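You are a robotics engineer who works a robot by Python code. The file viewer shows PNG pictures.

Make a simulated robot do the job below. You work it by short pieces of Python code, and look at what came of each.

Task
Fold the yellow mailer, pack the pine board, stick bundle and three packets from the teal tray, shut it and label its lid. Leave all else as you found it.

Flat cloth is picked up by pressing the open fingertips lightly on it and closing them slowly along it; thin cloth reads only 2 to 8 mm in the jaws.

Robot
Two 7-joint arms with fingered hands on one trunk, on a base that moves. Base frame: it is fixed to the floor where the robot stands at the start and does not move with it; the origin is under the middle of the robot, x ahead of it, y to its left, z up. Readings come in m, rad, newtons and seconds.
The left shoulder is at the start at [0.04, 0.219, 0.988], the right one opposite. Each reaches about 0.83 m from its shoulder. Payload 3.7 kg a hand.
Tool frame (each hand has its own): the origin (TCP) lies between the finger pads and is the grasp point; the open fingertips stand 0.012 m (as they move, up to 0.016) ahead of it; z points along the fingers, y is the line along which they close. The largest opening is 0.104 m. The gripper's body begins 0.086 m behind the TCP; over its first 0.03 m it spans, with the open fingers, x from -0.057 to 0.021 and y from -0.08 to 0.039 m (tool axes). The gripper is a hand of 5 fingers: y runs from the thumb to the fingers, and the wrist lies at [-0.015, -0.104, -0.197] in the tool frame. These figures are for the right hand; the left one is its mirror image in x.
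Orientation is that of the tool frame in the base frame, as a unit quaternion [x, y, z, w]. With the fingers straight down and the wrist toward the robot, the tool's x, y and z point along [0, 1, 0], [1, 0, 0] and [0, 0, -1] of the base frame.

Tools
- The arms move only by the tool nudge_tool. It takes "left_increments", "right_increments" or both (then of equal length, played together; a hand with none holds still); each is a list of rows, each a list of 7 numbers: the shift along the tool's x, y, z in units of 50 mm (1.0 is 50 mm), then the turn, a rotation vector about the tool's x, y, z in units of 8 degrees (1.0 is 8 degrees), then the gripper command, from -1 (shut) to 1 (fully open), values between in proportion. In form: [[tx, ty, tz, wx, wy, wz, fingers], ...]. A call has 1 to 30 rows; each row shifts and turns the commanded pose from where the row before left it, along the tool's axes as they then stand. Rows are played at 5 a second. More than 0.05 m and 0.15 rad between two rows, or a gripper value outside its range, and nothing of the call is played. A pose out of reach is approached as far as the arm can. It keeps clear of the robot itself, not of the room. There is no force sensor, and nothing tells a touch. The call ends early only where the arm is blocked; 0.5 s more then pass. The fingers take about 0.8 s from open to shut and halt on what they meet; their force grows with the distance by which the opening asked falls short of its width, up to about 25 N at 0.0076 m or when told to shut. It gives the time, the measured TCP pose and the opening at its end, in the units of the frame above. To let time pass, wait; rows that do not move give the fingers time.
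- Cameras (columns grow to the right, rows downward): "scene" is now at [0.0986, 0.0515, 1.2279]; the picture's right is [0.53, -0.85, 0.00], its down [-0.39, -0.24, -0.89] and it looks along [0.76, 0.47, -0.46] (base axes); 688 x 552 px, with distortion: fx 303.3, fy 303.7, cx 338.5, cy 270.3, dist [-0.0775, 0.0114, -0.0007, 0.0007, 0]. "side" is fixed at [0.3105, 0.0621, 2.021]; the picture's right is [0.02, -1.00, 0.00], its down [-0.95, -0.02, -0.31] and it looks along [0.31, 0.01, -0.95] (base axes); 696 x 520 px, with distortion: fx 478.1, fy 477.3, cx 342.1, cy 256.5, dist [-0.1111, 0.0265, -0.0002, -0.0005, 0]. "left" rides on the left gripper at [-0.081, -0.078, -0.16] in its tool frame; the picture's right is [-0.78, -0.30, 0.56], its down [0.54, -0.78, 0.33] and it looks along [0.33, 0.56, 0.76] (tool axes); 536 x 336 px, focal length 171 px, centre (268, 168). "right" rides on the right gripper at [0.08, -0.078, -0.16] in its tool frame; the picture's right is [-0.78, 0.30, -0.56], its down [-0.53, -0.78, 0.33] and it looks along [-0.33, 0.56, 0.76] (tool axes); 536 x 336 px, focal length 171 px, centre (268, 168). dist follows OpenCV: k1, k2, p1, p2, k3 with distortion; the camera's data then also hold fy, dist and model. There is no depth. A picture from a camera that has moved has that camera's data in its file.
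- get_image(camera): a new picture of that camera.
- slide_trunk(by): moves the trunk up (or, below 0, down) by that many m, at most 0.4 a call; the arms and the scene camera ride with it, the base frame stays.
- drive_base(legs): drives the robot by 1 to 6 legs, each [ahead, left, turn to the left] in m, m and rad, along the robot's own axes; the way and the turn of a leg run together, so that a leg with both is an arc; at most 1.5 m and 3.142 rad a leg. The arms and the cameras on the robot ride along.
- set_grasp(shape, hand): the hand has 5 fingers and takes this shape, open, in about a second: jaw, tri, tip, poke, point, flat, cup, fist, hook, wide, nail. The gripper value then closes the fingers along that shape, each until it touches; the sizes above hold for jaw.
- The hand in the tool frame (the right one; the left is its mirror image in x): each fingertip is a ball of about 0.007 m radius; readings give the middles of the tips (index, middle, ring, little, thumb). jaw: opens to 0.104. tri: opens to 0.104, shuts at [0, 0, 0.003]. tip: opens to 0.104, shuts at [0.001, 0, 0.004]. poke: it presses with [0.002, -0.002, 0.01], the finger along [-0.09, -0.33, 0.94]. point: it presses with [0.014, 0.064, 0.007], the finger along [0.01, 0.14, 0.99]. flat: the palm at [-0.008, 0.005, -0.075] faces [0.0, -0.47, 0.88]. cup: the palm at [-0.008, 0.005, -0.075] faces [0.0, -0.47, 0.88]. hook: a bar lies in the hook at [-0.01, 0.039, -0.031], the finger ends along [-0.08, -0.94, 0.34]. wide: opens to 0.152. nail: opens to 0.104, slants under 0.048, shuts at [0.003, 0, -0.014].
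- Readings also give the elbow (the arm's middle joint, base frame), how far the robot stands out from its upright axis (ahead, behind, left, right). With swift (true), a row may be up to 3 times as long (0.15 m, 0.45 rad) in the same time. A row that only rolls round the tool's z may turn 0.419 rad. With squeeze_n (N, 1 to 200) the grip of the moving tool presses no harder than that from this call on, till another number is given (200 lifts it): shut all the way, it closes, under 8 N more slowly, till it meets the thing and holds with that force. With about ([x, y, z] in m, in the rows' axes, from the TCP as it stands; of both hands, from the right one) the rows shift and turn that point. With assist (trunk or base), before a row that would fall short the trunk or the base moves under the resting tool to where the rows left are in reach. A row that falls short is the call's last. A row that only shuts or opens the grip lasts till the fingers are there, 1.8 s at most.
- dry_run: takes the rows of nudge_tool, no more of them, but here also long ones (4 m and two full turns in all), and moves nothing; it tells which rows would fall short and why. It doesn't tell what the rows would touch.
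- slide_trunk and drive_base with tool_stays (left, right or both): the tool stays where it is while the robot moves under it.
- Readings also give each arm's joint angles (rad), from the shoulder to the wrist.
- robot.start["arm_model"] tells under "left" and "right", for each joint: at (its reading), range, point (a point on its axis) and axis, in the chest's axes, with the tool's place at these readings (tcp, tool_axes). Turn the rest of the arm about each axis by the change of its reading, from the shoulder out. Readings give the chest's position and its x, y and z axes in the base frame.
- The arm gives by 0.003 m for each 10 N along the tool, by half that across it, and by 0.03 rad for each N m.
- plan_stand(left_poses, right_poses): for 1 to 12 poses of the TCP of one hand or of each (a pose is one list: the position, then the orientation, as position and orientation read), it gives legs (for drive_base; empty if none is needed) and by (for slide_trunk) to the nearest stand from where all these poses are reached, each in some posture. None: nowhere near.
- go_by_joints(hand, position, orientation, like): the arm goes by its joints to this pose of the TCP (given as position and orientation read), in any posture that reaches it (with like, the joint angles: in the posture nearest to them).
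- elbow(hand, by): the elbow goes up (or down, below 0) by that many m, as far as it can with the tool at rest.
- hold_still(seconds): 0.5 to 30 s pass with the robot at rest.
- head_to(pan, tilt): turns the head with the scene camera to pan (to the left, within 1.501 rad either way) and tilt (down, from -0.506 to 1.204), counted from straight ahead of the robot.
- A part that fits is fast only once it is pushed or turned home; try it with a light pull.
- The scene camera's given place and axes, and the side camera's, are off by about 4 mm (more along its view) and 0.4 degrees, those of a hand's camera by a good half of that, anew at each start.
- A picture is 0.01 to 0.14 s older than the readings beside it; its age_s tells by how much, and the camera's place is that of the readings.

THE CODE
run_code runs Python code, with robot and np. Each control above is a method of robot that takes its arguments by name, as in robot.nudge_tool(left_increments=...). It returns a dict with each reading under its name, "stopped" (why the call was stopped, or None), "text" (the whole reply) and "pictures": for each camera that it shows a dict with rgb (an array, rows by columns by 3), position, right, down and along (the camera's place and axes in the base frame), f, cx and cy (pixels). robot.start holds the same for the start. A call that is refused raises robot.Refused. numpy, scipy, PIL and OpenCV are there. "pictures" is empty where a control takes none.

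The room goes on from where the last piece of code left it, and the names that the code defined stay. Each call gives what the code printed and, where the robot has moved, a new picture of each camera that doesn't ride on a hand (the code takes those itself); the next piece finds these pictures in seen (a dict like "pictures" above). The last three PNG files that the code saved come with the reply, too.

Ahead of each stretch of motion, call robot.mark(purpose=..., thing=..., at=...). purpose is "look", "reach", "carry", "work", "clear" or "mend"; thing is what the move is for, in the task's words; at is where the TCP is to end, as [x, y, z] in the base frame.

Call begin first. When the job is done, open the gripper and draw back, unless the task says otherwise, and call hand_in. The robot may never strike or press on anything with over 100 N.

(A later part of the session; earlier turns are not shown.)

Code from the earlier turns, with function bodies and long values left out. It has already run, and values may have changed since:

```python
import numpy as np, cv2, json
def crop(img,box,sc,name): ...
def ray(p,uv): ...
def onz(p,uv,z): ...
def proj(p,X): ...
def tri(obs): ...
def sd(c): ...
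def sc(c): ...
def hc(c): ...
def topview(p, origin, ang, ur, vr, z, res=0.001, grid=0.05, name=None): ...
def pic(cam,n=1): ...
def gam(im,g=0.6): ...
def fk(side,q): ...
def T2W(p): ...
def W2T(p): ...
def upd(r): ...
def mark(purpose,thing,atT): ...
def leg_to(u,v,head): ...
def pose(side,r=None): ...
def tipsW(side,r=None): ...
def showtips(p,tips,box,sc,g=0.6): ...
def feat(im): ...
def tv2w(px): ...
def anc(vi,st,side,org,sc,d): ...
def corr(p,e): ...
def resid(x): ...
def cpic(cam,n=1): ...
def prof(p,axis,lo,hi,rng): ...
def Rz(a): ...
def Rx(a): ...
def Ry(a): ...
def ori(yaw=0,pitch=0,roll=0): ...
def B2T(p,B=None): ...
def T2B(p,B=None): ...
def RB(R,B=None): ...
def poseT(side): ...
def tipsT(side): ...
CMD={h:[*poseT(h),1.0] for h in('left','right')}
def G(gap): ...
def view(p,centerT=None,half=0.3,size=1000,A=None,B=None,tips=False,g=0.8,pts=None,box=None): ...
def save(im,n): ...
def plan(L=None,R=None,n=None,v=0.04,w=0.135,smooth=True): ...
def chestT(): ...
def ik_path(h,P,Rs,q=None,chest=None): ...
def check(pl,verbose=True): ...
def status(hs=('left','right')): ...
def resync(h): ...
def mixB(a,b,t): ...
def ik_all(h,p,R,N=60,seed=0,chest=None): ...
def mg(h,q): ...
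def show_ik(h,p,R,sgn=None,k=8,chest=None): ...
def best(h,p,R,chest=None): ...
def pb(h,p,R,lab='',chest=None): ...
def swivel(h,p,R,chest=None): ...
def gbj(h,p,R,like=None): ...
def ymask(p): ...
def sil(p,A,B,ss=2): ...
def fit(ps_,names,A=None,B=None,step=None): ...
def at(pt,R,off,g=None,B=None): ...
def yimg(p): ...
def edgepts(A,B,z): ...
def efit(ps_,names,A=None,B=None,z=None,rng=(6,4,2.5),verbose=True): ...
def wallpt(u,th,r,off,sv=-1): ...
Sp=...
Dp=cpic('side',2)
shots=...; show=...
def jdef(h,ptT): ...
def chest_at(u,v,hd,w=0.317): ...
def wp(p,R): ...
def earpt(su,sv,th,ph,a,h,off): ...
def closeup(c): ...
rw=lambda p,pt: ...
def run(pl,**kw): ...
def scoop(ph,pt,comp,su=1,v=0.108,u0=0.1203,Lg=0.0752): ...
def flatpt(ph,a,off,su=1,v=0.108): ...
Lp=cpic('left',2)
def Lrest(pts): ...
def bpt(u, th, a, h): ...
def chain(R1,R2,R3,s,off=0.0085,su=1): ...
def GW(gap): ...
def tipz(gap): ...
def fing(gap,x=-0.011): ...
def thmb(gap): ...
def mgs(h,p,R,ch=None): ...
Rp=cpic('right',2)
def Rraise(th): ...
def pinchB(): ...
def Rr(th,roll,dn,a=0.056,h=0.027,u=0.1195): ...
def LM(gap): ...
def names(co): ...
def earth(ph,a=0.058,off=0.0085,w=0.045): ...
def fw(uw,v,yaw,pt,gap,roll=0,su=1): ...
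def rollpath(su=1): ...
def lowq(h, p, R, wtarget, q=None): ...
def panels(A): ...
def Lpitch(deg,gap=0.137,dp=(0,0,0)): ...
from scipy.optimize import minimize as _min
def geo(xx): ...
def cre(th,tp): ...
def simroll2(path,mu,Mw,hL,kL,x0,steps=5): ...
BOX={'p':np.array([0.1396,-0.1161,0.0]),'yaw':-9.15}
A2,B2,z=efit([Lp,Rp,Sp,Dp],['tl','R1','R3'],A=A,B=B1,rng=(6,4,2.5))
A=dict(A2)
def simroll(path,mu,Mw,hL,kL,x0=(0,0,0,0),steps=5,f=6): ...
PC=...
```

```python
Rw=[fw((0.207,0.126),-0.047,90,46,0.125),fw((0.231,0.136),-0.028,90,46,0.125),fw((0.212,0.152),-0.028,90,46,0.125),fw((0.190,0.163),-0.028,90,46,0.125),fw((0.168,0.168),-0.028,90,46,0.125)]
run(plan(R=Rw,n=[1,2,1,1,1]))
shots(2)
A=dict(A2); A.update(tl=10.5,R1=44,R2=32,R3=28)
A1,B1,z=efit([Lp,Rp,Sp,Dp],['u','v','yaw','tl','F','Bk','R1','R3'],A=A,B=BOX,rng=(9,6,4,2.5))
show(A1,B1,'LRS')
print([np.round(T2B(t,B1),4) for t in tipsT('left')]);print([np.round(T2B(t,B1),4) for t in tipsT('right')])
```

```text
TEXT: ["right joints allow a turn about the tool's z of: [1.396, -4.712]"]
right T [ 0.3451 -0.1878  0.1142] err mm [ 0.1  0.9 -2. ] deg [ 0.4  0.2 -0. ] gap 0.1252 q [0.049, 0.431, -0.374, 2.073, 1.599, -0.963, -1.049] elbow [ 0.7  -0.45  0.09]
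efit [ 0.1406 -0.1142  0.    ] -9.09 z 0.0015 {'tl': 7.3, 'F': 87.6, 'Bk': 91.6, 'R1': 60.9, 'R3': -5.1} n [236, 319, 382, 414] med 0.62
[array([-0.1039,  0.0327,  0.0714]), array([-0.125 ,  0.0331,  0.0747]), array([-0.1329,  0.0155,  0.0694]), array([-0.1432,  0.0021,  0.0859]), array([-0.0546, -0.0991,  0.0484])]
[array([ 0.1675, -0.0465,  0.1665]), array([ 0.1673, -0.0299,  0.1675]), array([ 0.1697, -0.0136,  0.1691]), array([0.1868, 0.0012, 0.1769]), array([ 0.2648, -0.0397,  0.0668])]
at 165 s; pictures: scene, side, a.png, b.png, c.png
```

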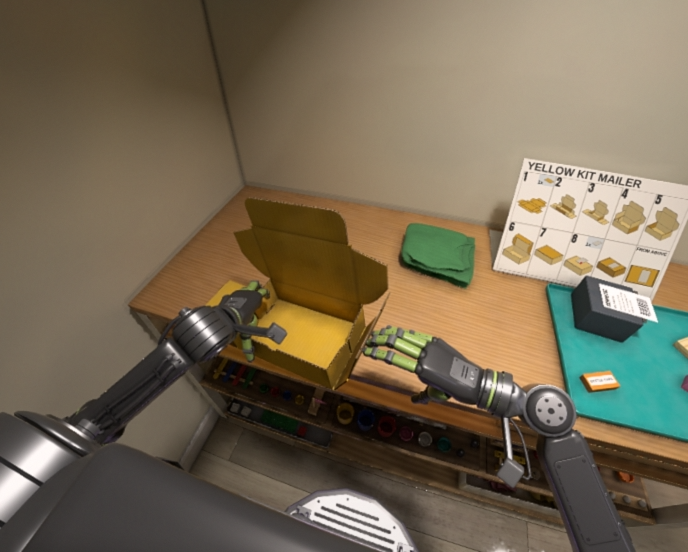

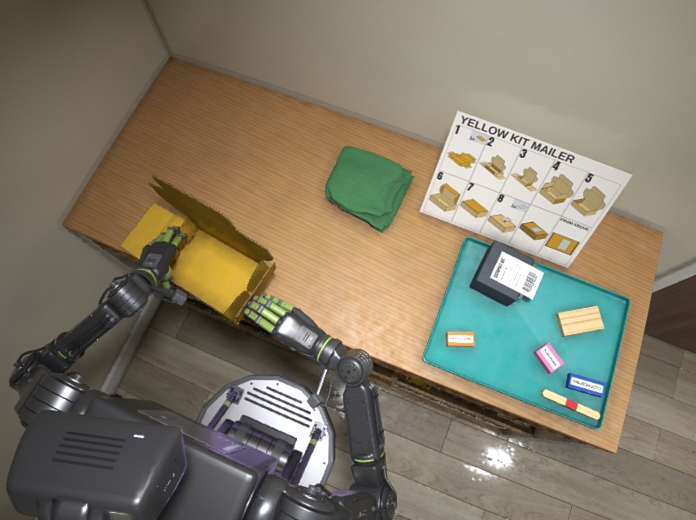

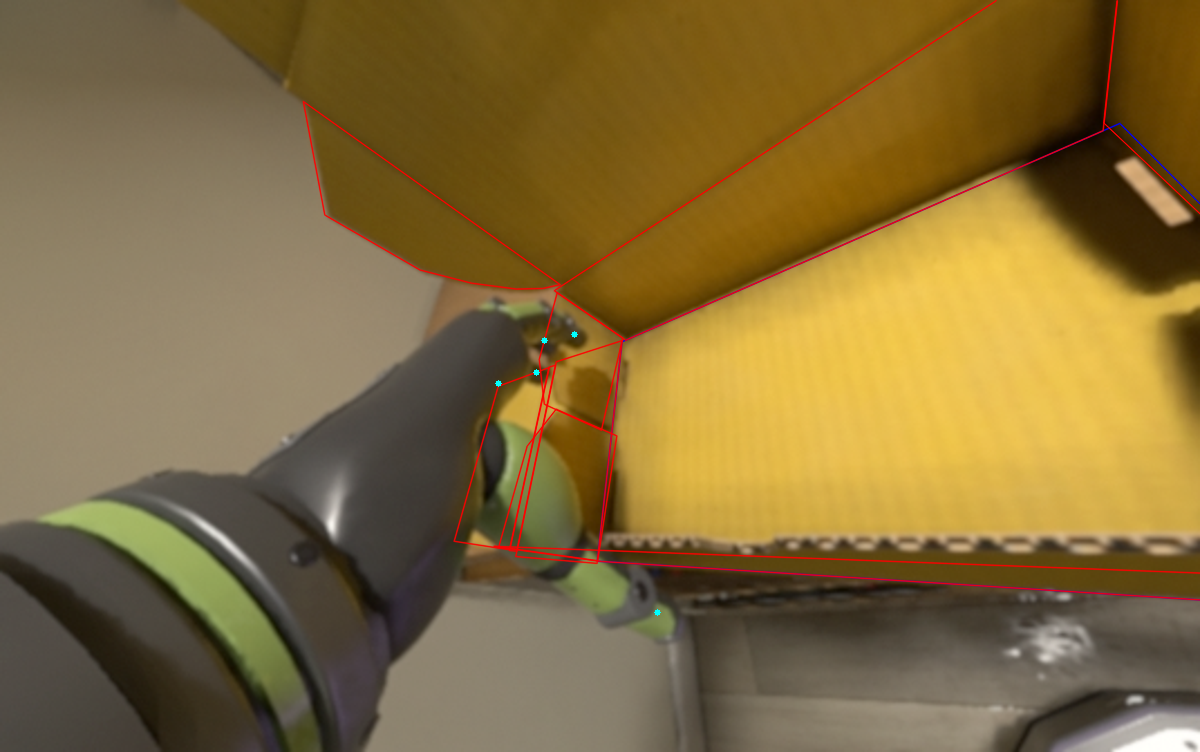

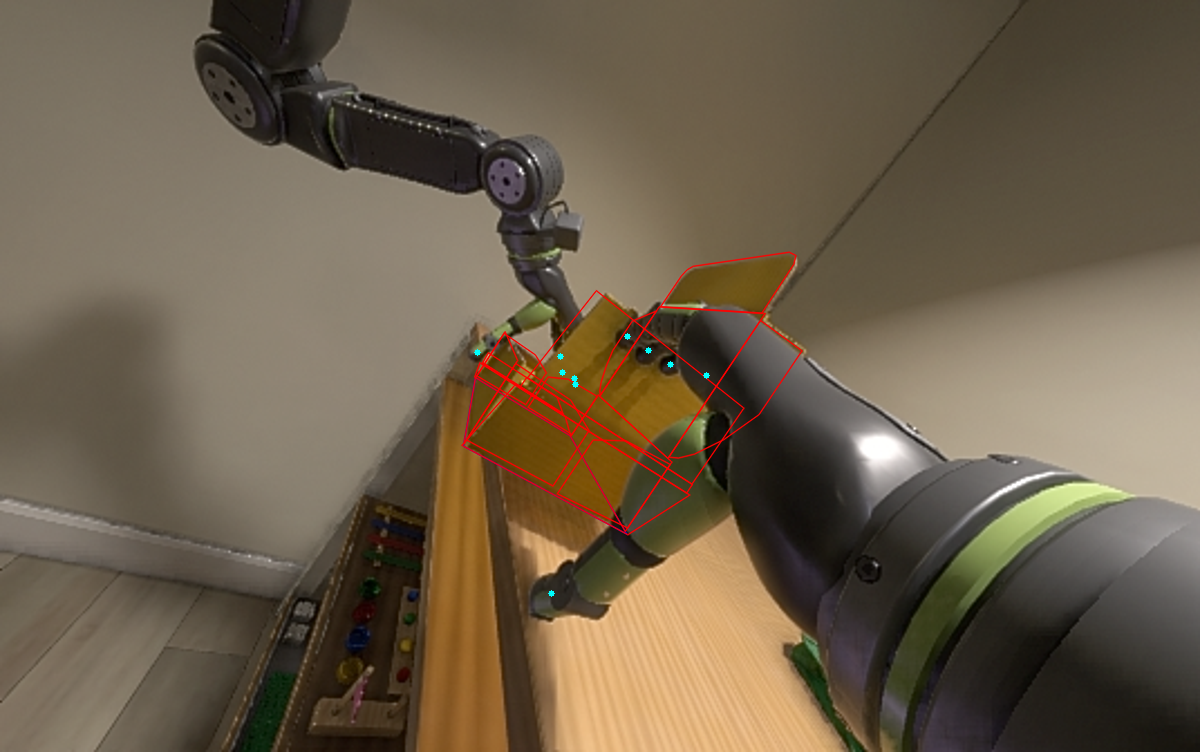

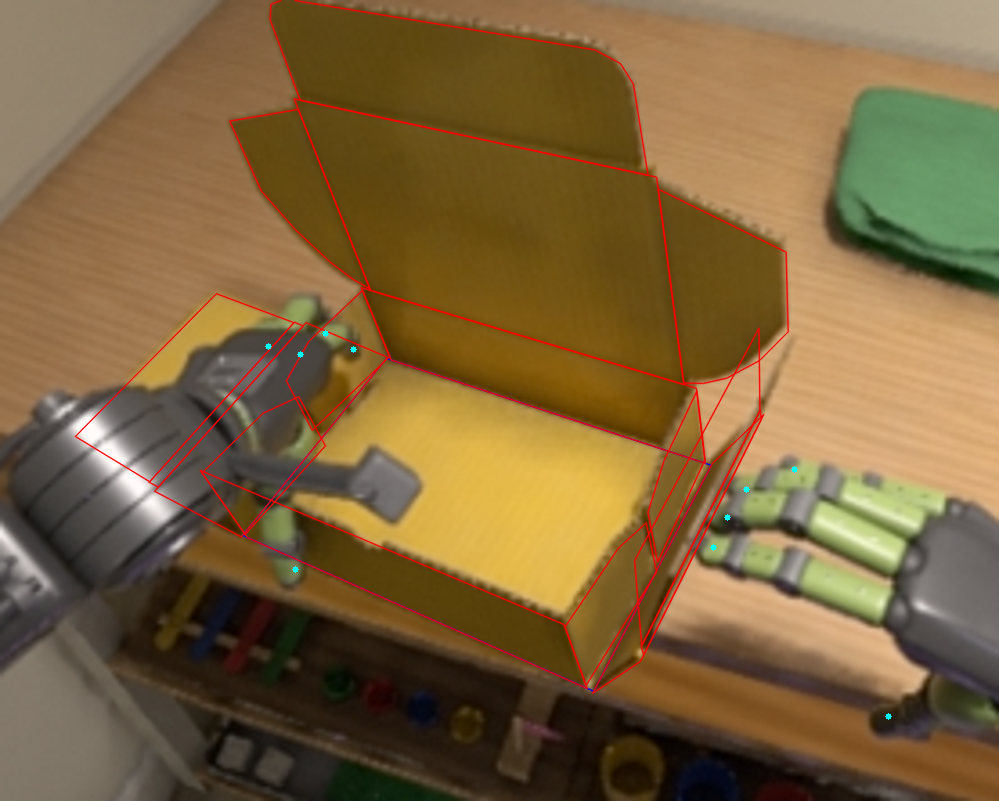

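```python
BOX={'p':np.array([0.1402,-0.115,0.0]),'yaw':-9.15}
Rw=[fw((0.152,0.153),-0.028,90,46,0.125),fw((0.135,0.142),-0.028,90,46,0.115),fw((0.115,0.138),-0.028,90,46,0.105)]
run(plan(R=Rw,n=[1,1,1]))
shots(2)
A=dict(A1); A.update(tl=2,R1=83,R2=13,R3=12)
A1,B1,z=efit([Lp,Rp,Sp,Dp],['u','v','yaw','tl','F','Bk','R1','R3'],A=A,B=BOX,rng=(12,9,6,4,2.5))
show(A1,B1,'LRS')
print([np.round(T2B(t,B1),4) for t in tipsT('left')]);print([np.round(T2B(t,B1),4) for t in tipsT('right')])
```

```text
TEXT: ["right joints allow a turn about the tool's z of: [1.047, -4.887]"]
right T [ 0.2904 -0.1788  0.0986] err mm [ 0.1 -0.2  1.5] deg [ 0.4  0.3 -0. ] gap 0.1017 q [0.11, 0.309, -0.497, 1.976, 1.471, -0.909, -1.038] elbow [ 0.66 -0.43  0.08]
efit [ 0.1388 -0.1139  0.    ] -9.49 z 0.0015 {'tl': 1.4, 'F': 88.8, 'Bk': 91.3, 'R1': 76.5, 'R3': 20.9} n [230, 318, 385, 465] med 0.65
[array([-0.105 ,  0.0355,  0.0708]), array([-0.1242,  0.0337,  0.0756]), array([-0.1364,  0.0239,  0.0744]), array([-0.1485,  0.0106,  0.0951]), array([-0.0545, -0.0993,  0.0484])]
[array([ 0.1184, -0.0453,  0.1375]), array([ 0.1158, -0.0287,  0.1382]), array([ 0.1191, -0.0127,  0.1427]), array([0.1349, 0.0033, 0.1552]), array([ 0.1999, -0.0386,  0.0545])]
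at 166 s; pictures: scene, side, a.png, b.png, c.png
```

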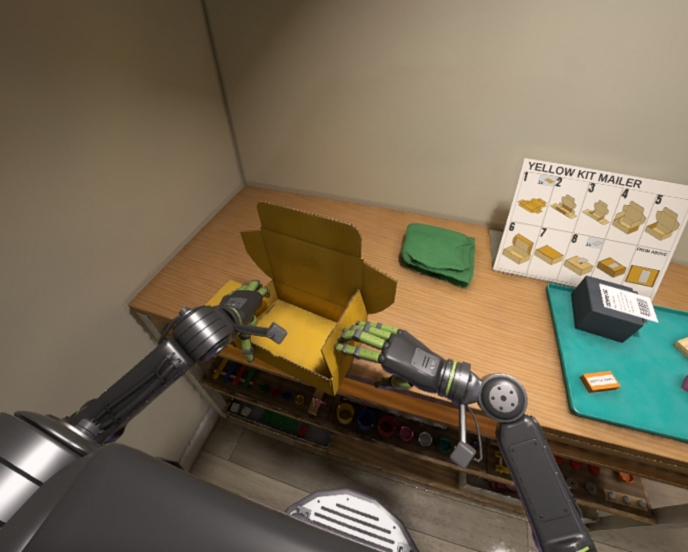

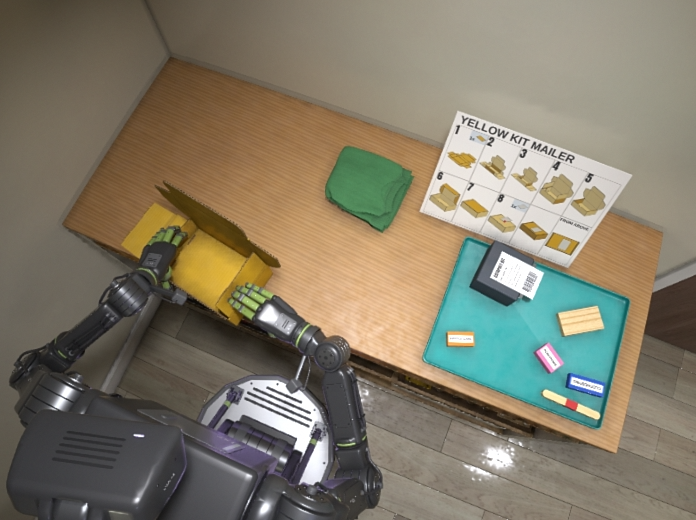

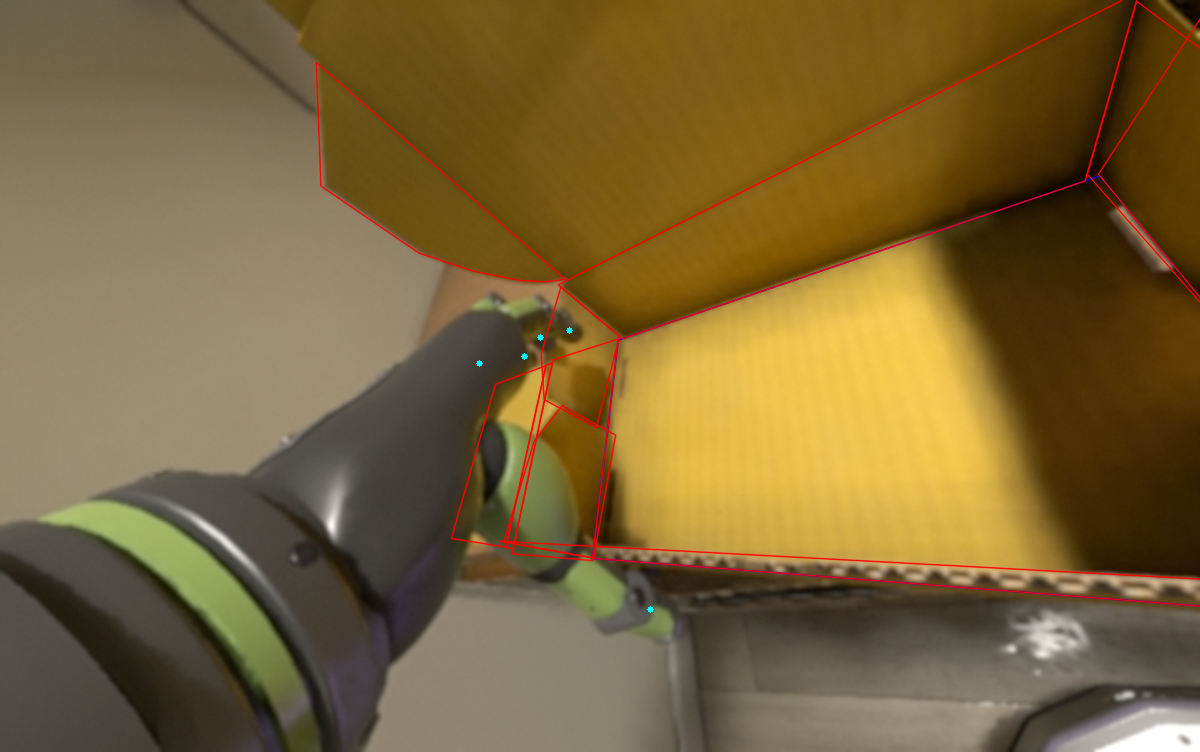

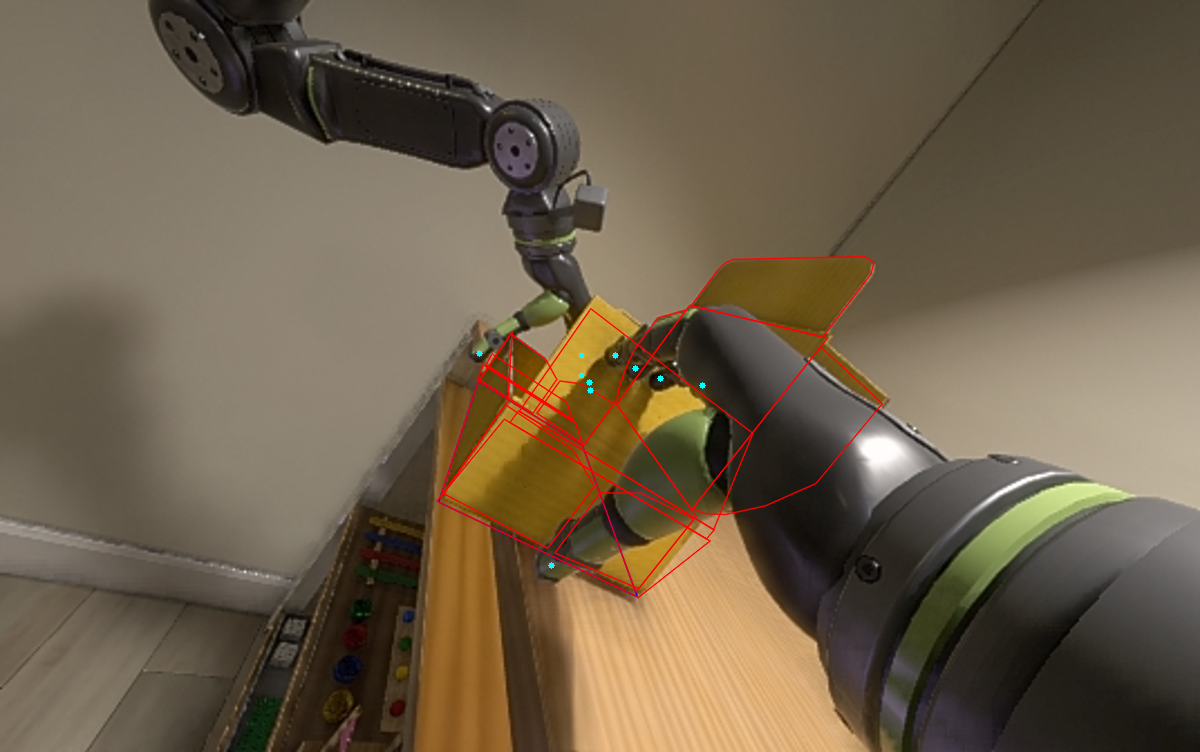

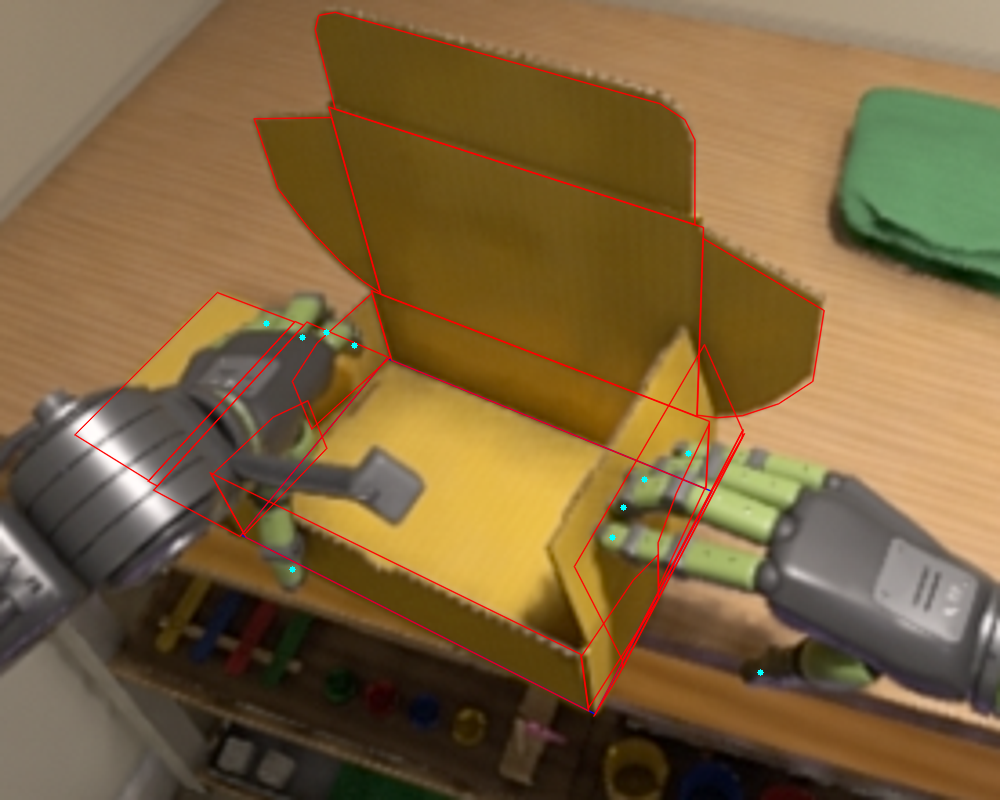

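```python
BOX={'p':np.array([0.1388,-0.114,0.0]),'yaw':-9.5}
def two(f_uw,t_uw,v,su=1,yaw=90,roll=0):
    f_uw=np.array(f_uw,float); t_uw=np.array(t_uw,float); d=f_uw-t_uw
    span=np.linalg.norm(d); pt=np.degrees(np.arctan2(d[1],-su*d[0]))
    return fw(f_uw,v,yaw,pt,max(span-0.014,0.0),roll,su)
def cpt(c,s,su=1): return chain(90,c/2,c/2,s,su=su)
Rw=[two(cpt(45,.054),(0.158,0.052),-0.025),two(cpt(70,.053),(0.139,0.048),-0.022),two(cpt(95,.051),(0.1355,0.047),-0.019)]
for p_,R_,g_ in Rw: print(round(0.152*(g_+1)/2,3),np.round(T2B(p_),3),np.round(np.degrees(np.arcsin(R_[2,1])),1))
pl=plan(R=Rw,n=[2,2,2]); check(pl); run(pl,squeeze_n=200)
shots(2)
A=dict(A1); A.update(tl=0,R1=90,R2=46,R3=46)
A1,B1,z=efit([Lp,Rp,Sp,Dp],['u','v','yaw','F','Bk'],A=A,B=BOX,rng=(6,4,2.5))
show(A1,B1,'LRS')
print([np.round(T2B(t,B1),4) for t in tipsT('left')]);print([np.round(T2B(t,B1),4) for t in tipsT('right')])
```

```text
0.087 [ 0.127 -0.036  0.092] 46.8
0.074 [ 0.11  -0.033  0.081] 41.4
0.064 [ 0.104 -0.03   0.071] 27.8
right 6 rows; ik err 0.0002 q end [ 0.32  0.16 -0.7   1.89  0.99 -1.06 -0.62] elbow min u,w 0.613 0.075 max v -0.37 wrist min u,w 0.421 0.151
dry: every row is in reach
TEXT: ["right joints allow a turn about the tool's z of: [0.873, -3.491]"]
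right T [ 0.2367 -0.1592  0.0697] err mm [-0.   1.6 -1.2] deg [ 0.4  0.  -0.3] gap 0.064 q [0.372, 0.222, -0.763, 1.89, 1.009, -0.984, -0.572] elbow [ 0.63 -0.36  0.1 ]
efit [ 0.1286 -0.1101  0.    ] -10.24 z 0.0015 {'F': 88.1, 'Bk': 91.5} n [195, 321, 374, 492] med 0.8
[array([-0.0943,  0.0346,  0.0741]), array([-0.1111,  0.0303,  0.074 ]), array([-0.1259,  0.0211,  0.0765]), array([-0.1372,  0.0082,  0.0964]), array([-0.0396, -0.1051,  0.0486])]
[array([ 0.0802, -0.0352,  0.0841]), array([ 0.0777, -0.0194,  0.085 ]), array([ 0.0795, -0.0031,  0.0882]), array([0.0852, 0.0126, 0.0982]), array([ 0.1507, -0.0289,  0.0479])]
at 169 s; pictures: scene, side, a.png, b.png, c.png
```

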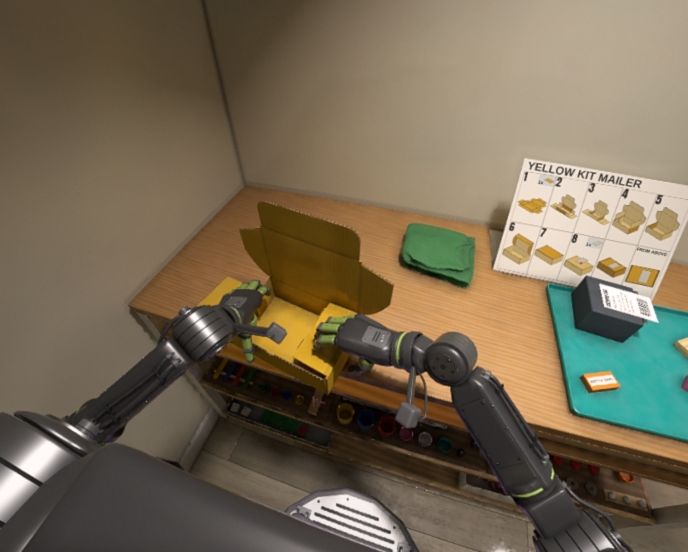

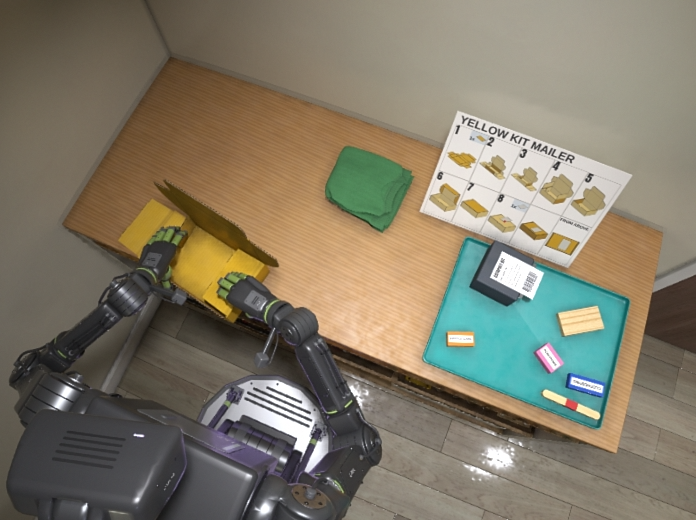

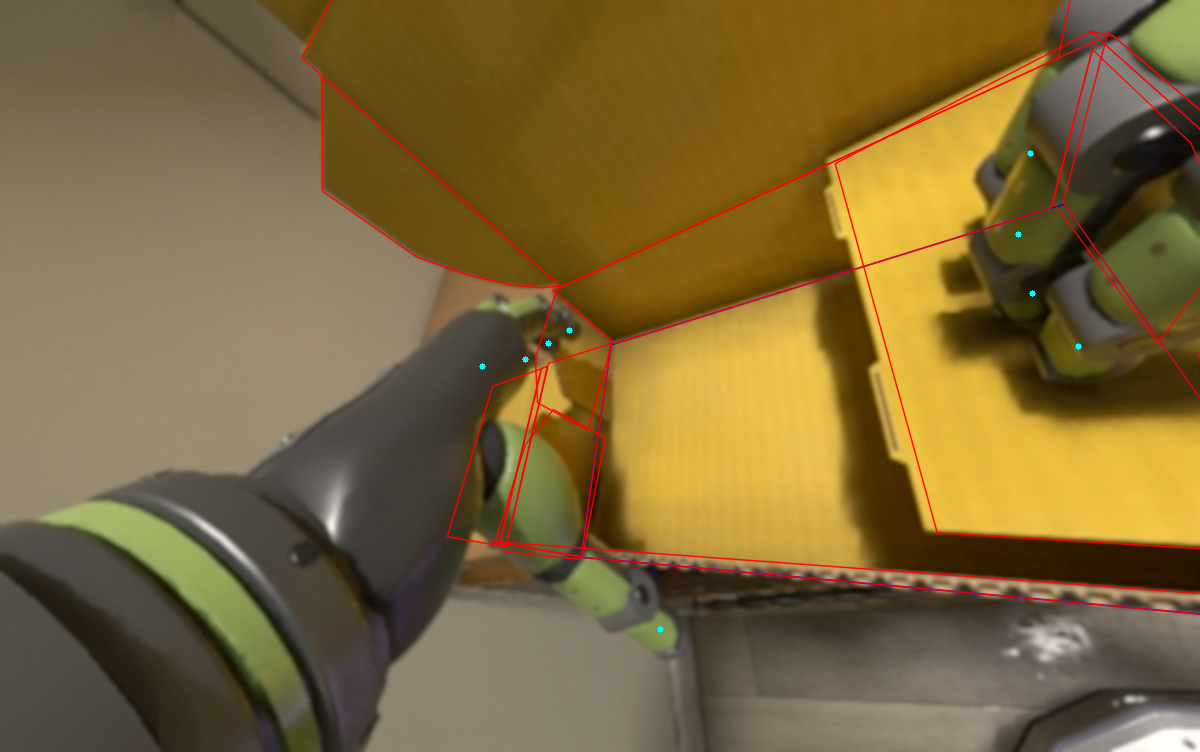

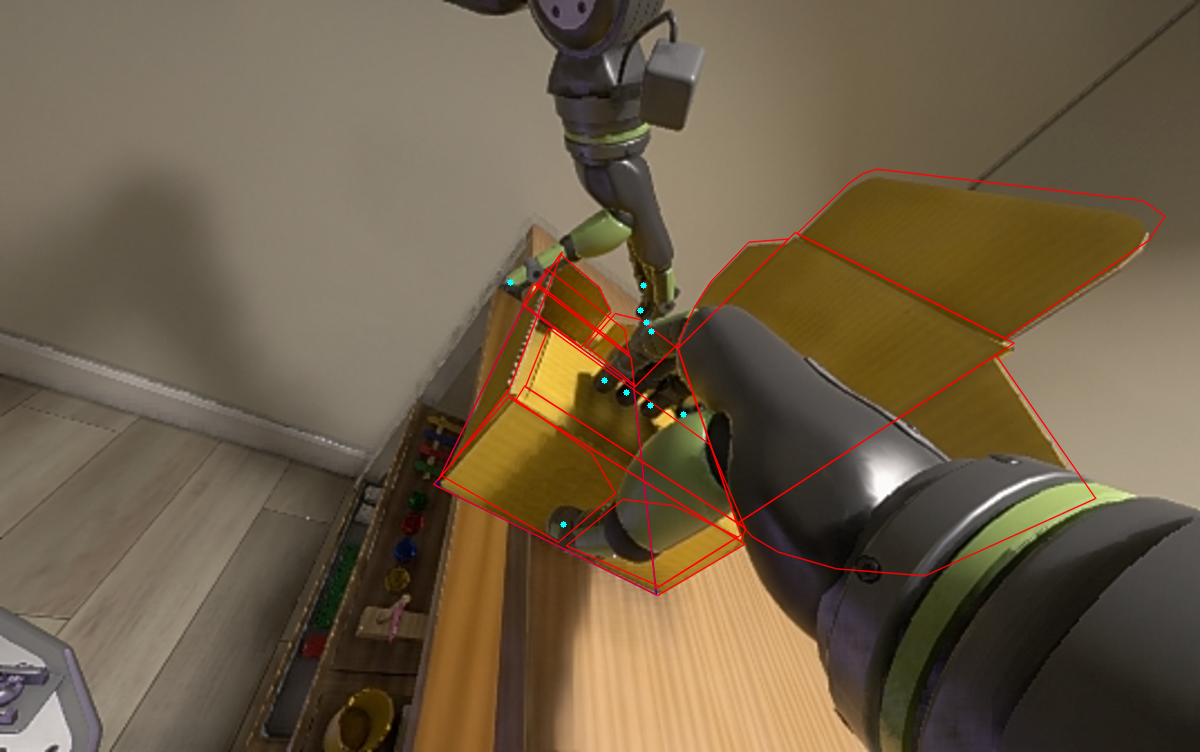

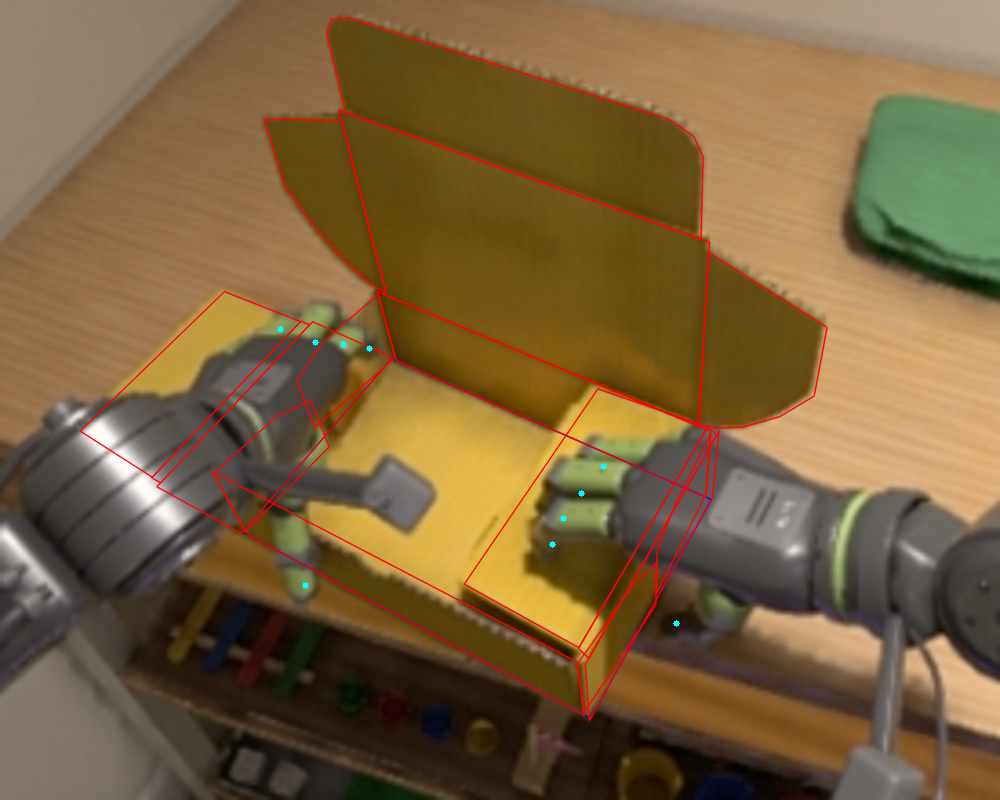

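```python
BOX={'p':np.array([0.1286,-0.1103,0.0]),'yaw':-10.2}
pc,Rc,gc=CMD['left']; dL=RB(np.eye(3))@np.array([-0.006,0.004,0.0])
Lw=[(pc+dL,Rc,gc)]*2
Rw=[two(cpt(108,.043),(0.1345,0.047),-0.017),two(cpt(135,.044),(0.133,0.046),-0.014)]
for p_,R_,g_ in Rw: print(round(0.152*(g_+1)/2,3),np.round(T2B(p_),3),np.round(np.degrees(np.arcsin(R_[2,1])),1))
pl=plan(L=Lw,R=Rw,n=[2,3]); run(pl)
shots(2)
A=dict(A1); A.update(tl=0,R1=90,R2=66,R3=66,F=89)
A1,B1,z=efit([Lp,Rp,Sp,Dp],['u','v','yaw','F','Bk'],A=A,B=BOX,rng=(6,4,2.5))
show(A1,B1,'LRS')
print([np.round(T2B(t,B1),4) for t in tipsT('left')]);print([np.round(T2B(t,B1),4) for t in tipsT('right')])
```

```text
0.052 [ 0.107 -0.028  0.067] 23.5
0.04 [ 0.107 -0.025  0.056] 6.1
TEXT: ["left joints allow a turn about the tool's z of: [4.363, -1.396]", "right joints allow a turn about the tool's z of: [1.047, -2.618]"]
left T [ 0.0476 -0.1281  0.0553] err mm [-1.9 -0.9  9.1] deg [1.8 0.6 0.4] gap 0.1393 q [-0.154, 0.747, -0.117, 2.335, 0.166, -1.342, 0.803] elbow [-0.08 -0.5   0.15]
right T [ 0.2312 -0.1533  0.0565] err mm [1.6 0.6 0.7] deg [ 0.5  0.1 -0.3] gap 0.0394 q [0.609, 0.12, -0.934, 1.787, 0.806, -1.283, -0.267] elbow [ 0.59 -0.29  0.13]
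efit [ 0.1277 -0.109   0.    ] -10.05 z 0.0015 {'F': 88.7, 'Bk': 91.6} n [204, 316, 333, 453] med 0.73
[array([-0.0993,  0.0359,  0.0765]), array([-0.1163,  0.0273,  0.0739]), array([-0.1307,  0.0222,  0.0789]), array([-0.1419,  0.009 ,  0.0988]), array([-0.0431, -0.1031,  0.0507])]
[array([ 0.0834, -0.0309,  0.0564]), array([ 0.08  , -0.0145,  0.0557]), array([0.0831, 0.0022, 0.059 ]), array([0.0838, 0.0157, 0.0717]), array([ 0.131 , -0.0254,  0.0521])]
at 171 s; pictures: scene, side, a.png, b.png, c.png
```

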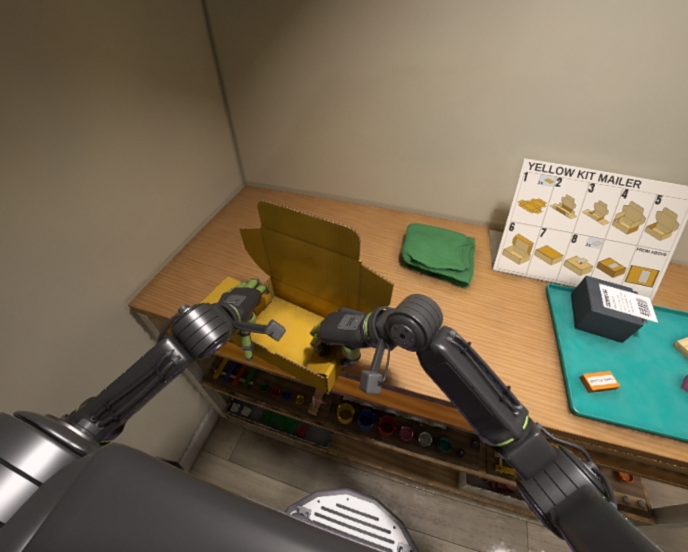

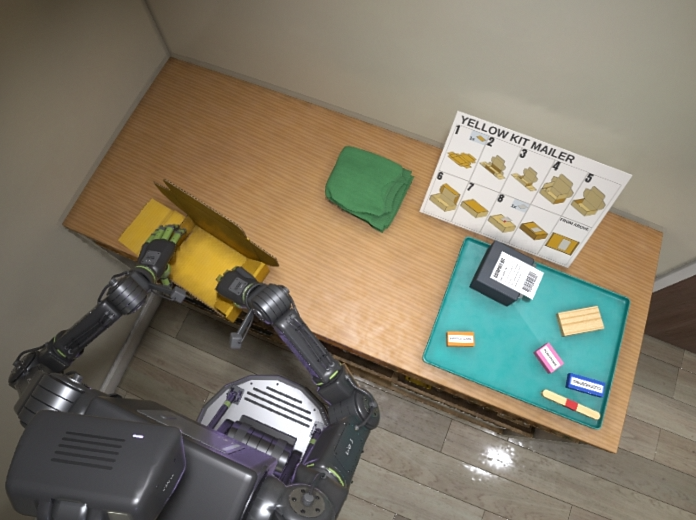

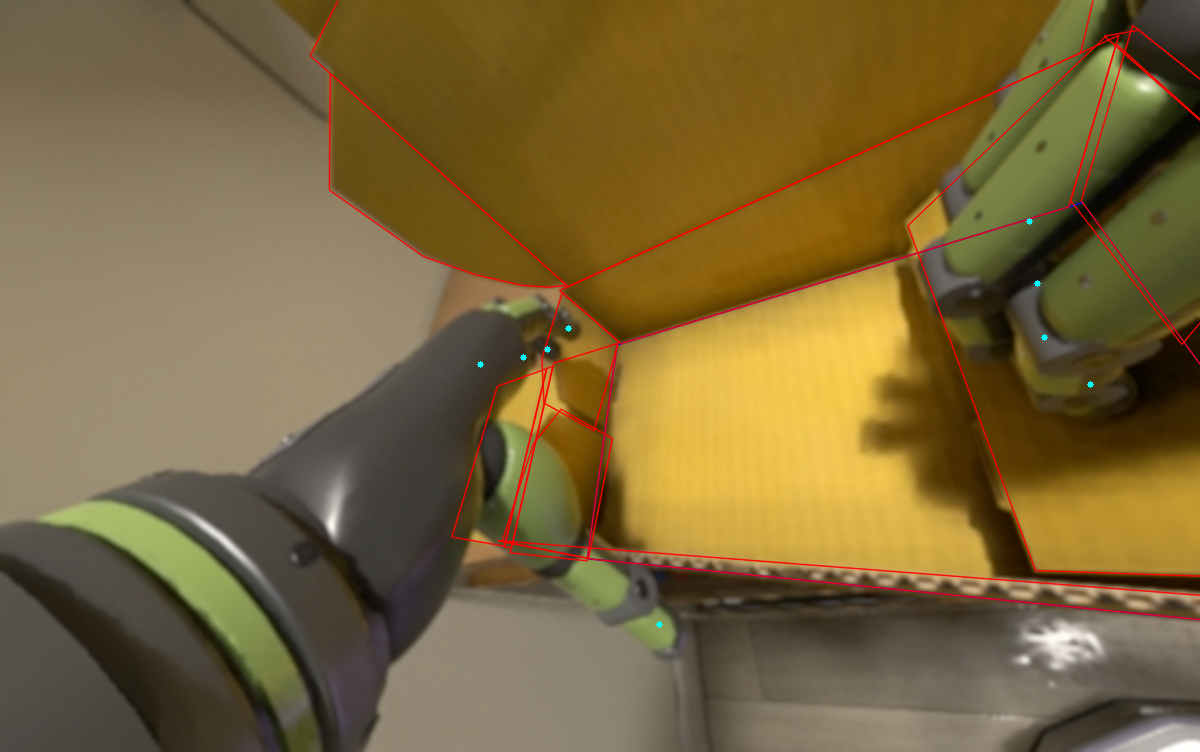

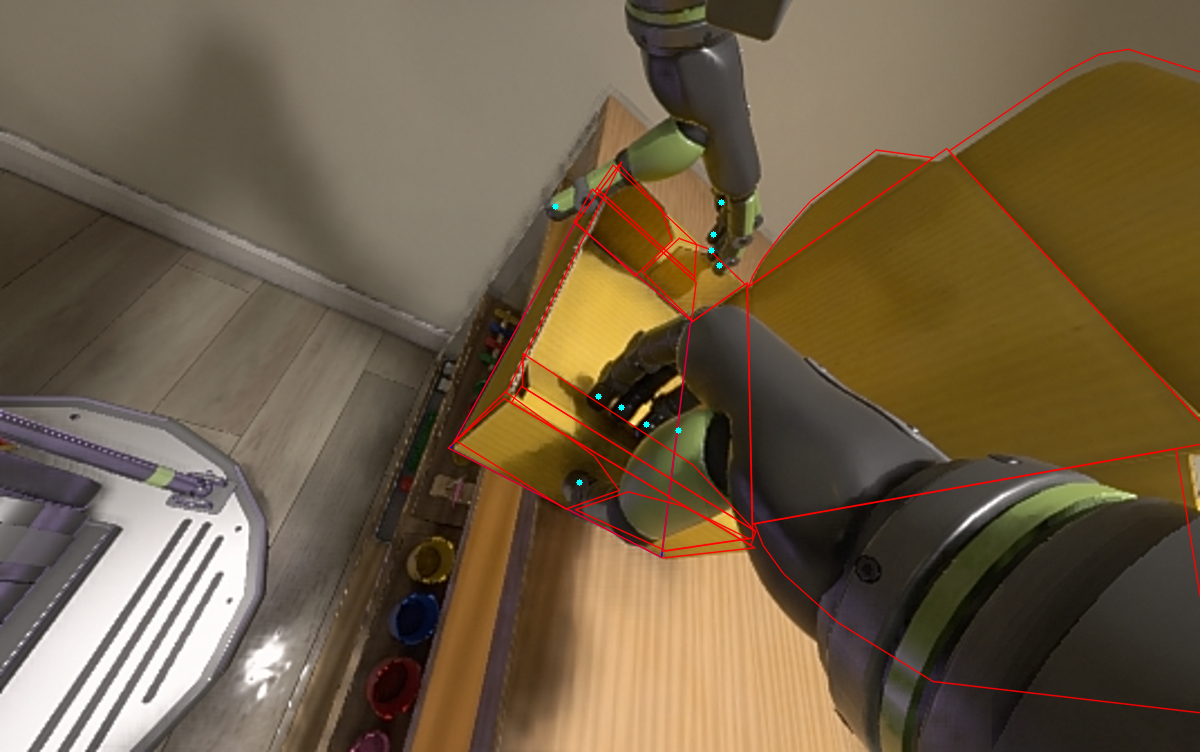

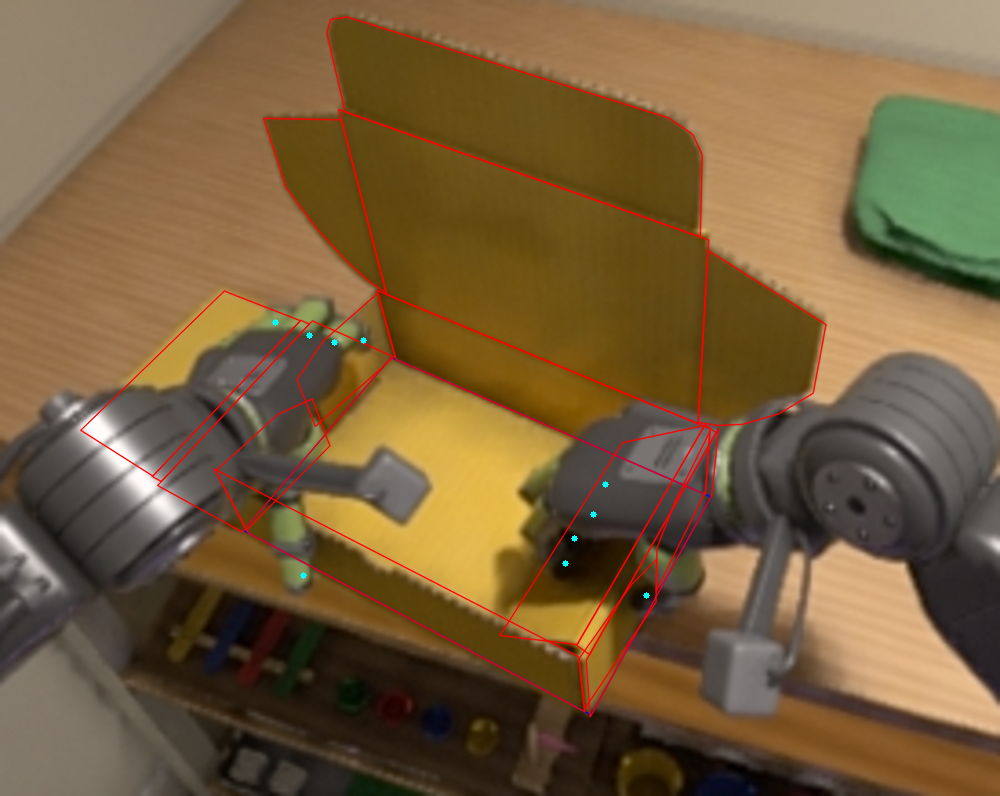

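```python
BOX={'p':np.array([0.1277,-0.1092,0.0]),'yaw':-10.05}
Rw=[two(cpt(155,.044),(0.1325,0.045),-0.012),two(cpt(170,.045),(0.1325,0.038),-0.011),two((0.1075,0.028),(0.1315,0.034),-0.011)]
for p_,R_,g_ in Rw: print(round(0.152*(g_+1)/2,3),np.round(T2B(p_),3),np.round(np.degrees(np.arcsin(R_[2,1])),1))
pl=plan(R=Rw,n=[2,2,2]); run(pl)
shots(2)
A=dict(A1); A.update(tl=0,R1=90,R2=86,R3=90)
A1,B1,z=efit([Lp,Rp,Sp,Dp],['u','v','yaw','F','Bk'],A=A,B=BOX,rng=(6,4,2.5))
save(view(Lp,B2T([0.115,0.0,0.03],B1),half=0.1,A=None,B=B1,tips=True),'a.png')
save(view(Rp,B2T([0.12,-0.05,0.06],B1),half=0.06,A=A1,B=B1,tips=True),'b.png')
show_=view(Sp,B2T([0.1,0.0,0.04],B1),half=0.13,A=A1,B=B1,tips=True); save(show_,'c.png')
print([np.round(T2B(t,B1),4) for t in tipsT('left')]);print([np.round(T2B(t,B1),4) for t in tipsT('right')])
```

```text
0.029 [ 0.11  -0.023  0.049] -7.9
0.019 [ 0.115 -0.022  0.041] -11.3
0.011 [ 0.118 -0.022  0.036] -14.0
TEXT: ["right joints allow a turn about the tool's z of: [1.222, -1.222]"]
right T [ 0.2427 -0.1498  0.0341] err mm [ 2.4  1.7 -1.8] deg [ 0.4 -0.3 -0.5] gap 0.0242 q [0.763, -0.012, -1.049, 1.587, 0.763, -1.552, -0.18] elbow [ 0.55 -0.26  0.16]
efit [ 0.127  -0.1093  0.    ] -10.36 z 0.0015 {'F': 88.9, 'Bk': 91.4} n [203, 330, 287, 439] med 0.68
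[array([-0.0976,  0.0377,  0.0758]), array([-0.1139,  0.0326,  0.0747]), array([-0.129 ,  0.024 ,  0.0782]), array([-0.1402,  0.0108,  0.0981]), array([-0.042 , -0.1019,  0.0496])]
[array([ 0.1072, -0.0247,  0.027 ]), array([ 0.1017, -0.0083,  0.0278]), array([0.1034, 0.009 , 0.0302]), array([0.0995, 0.0227, 0.042 ]), array([ 0.1309, -0.0186,  0.0352])]
at 173 s; pictures: scene, side, a.png, b.png, c.png
```

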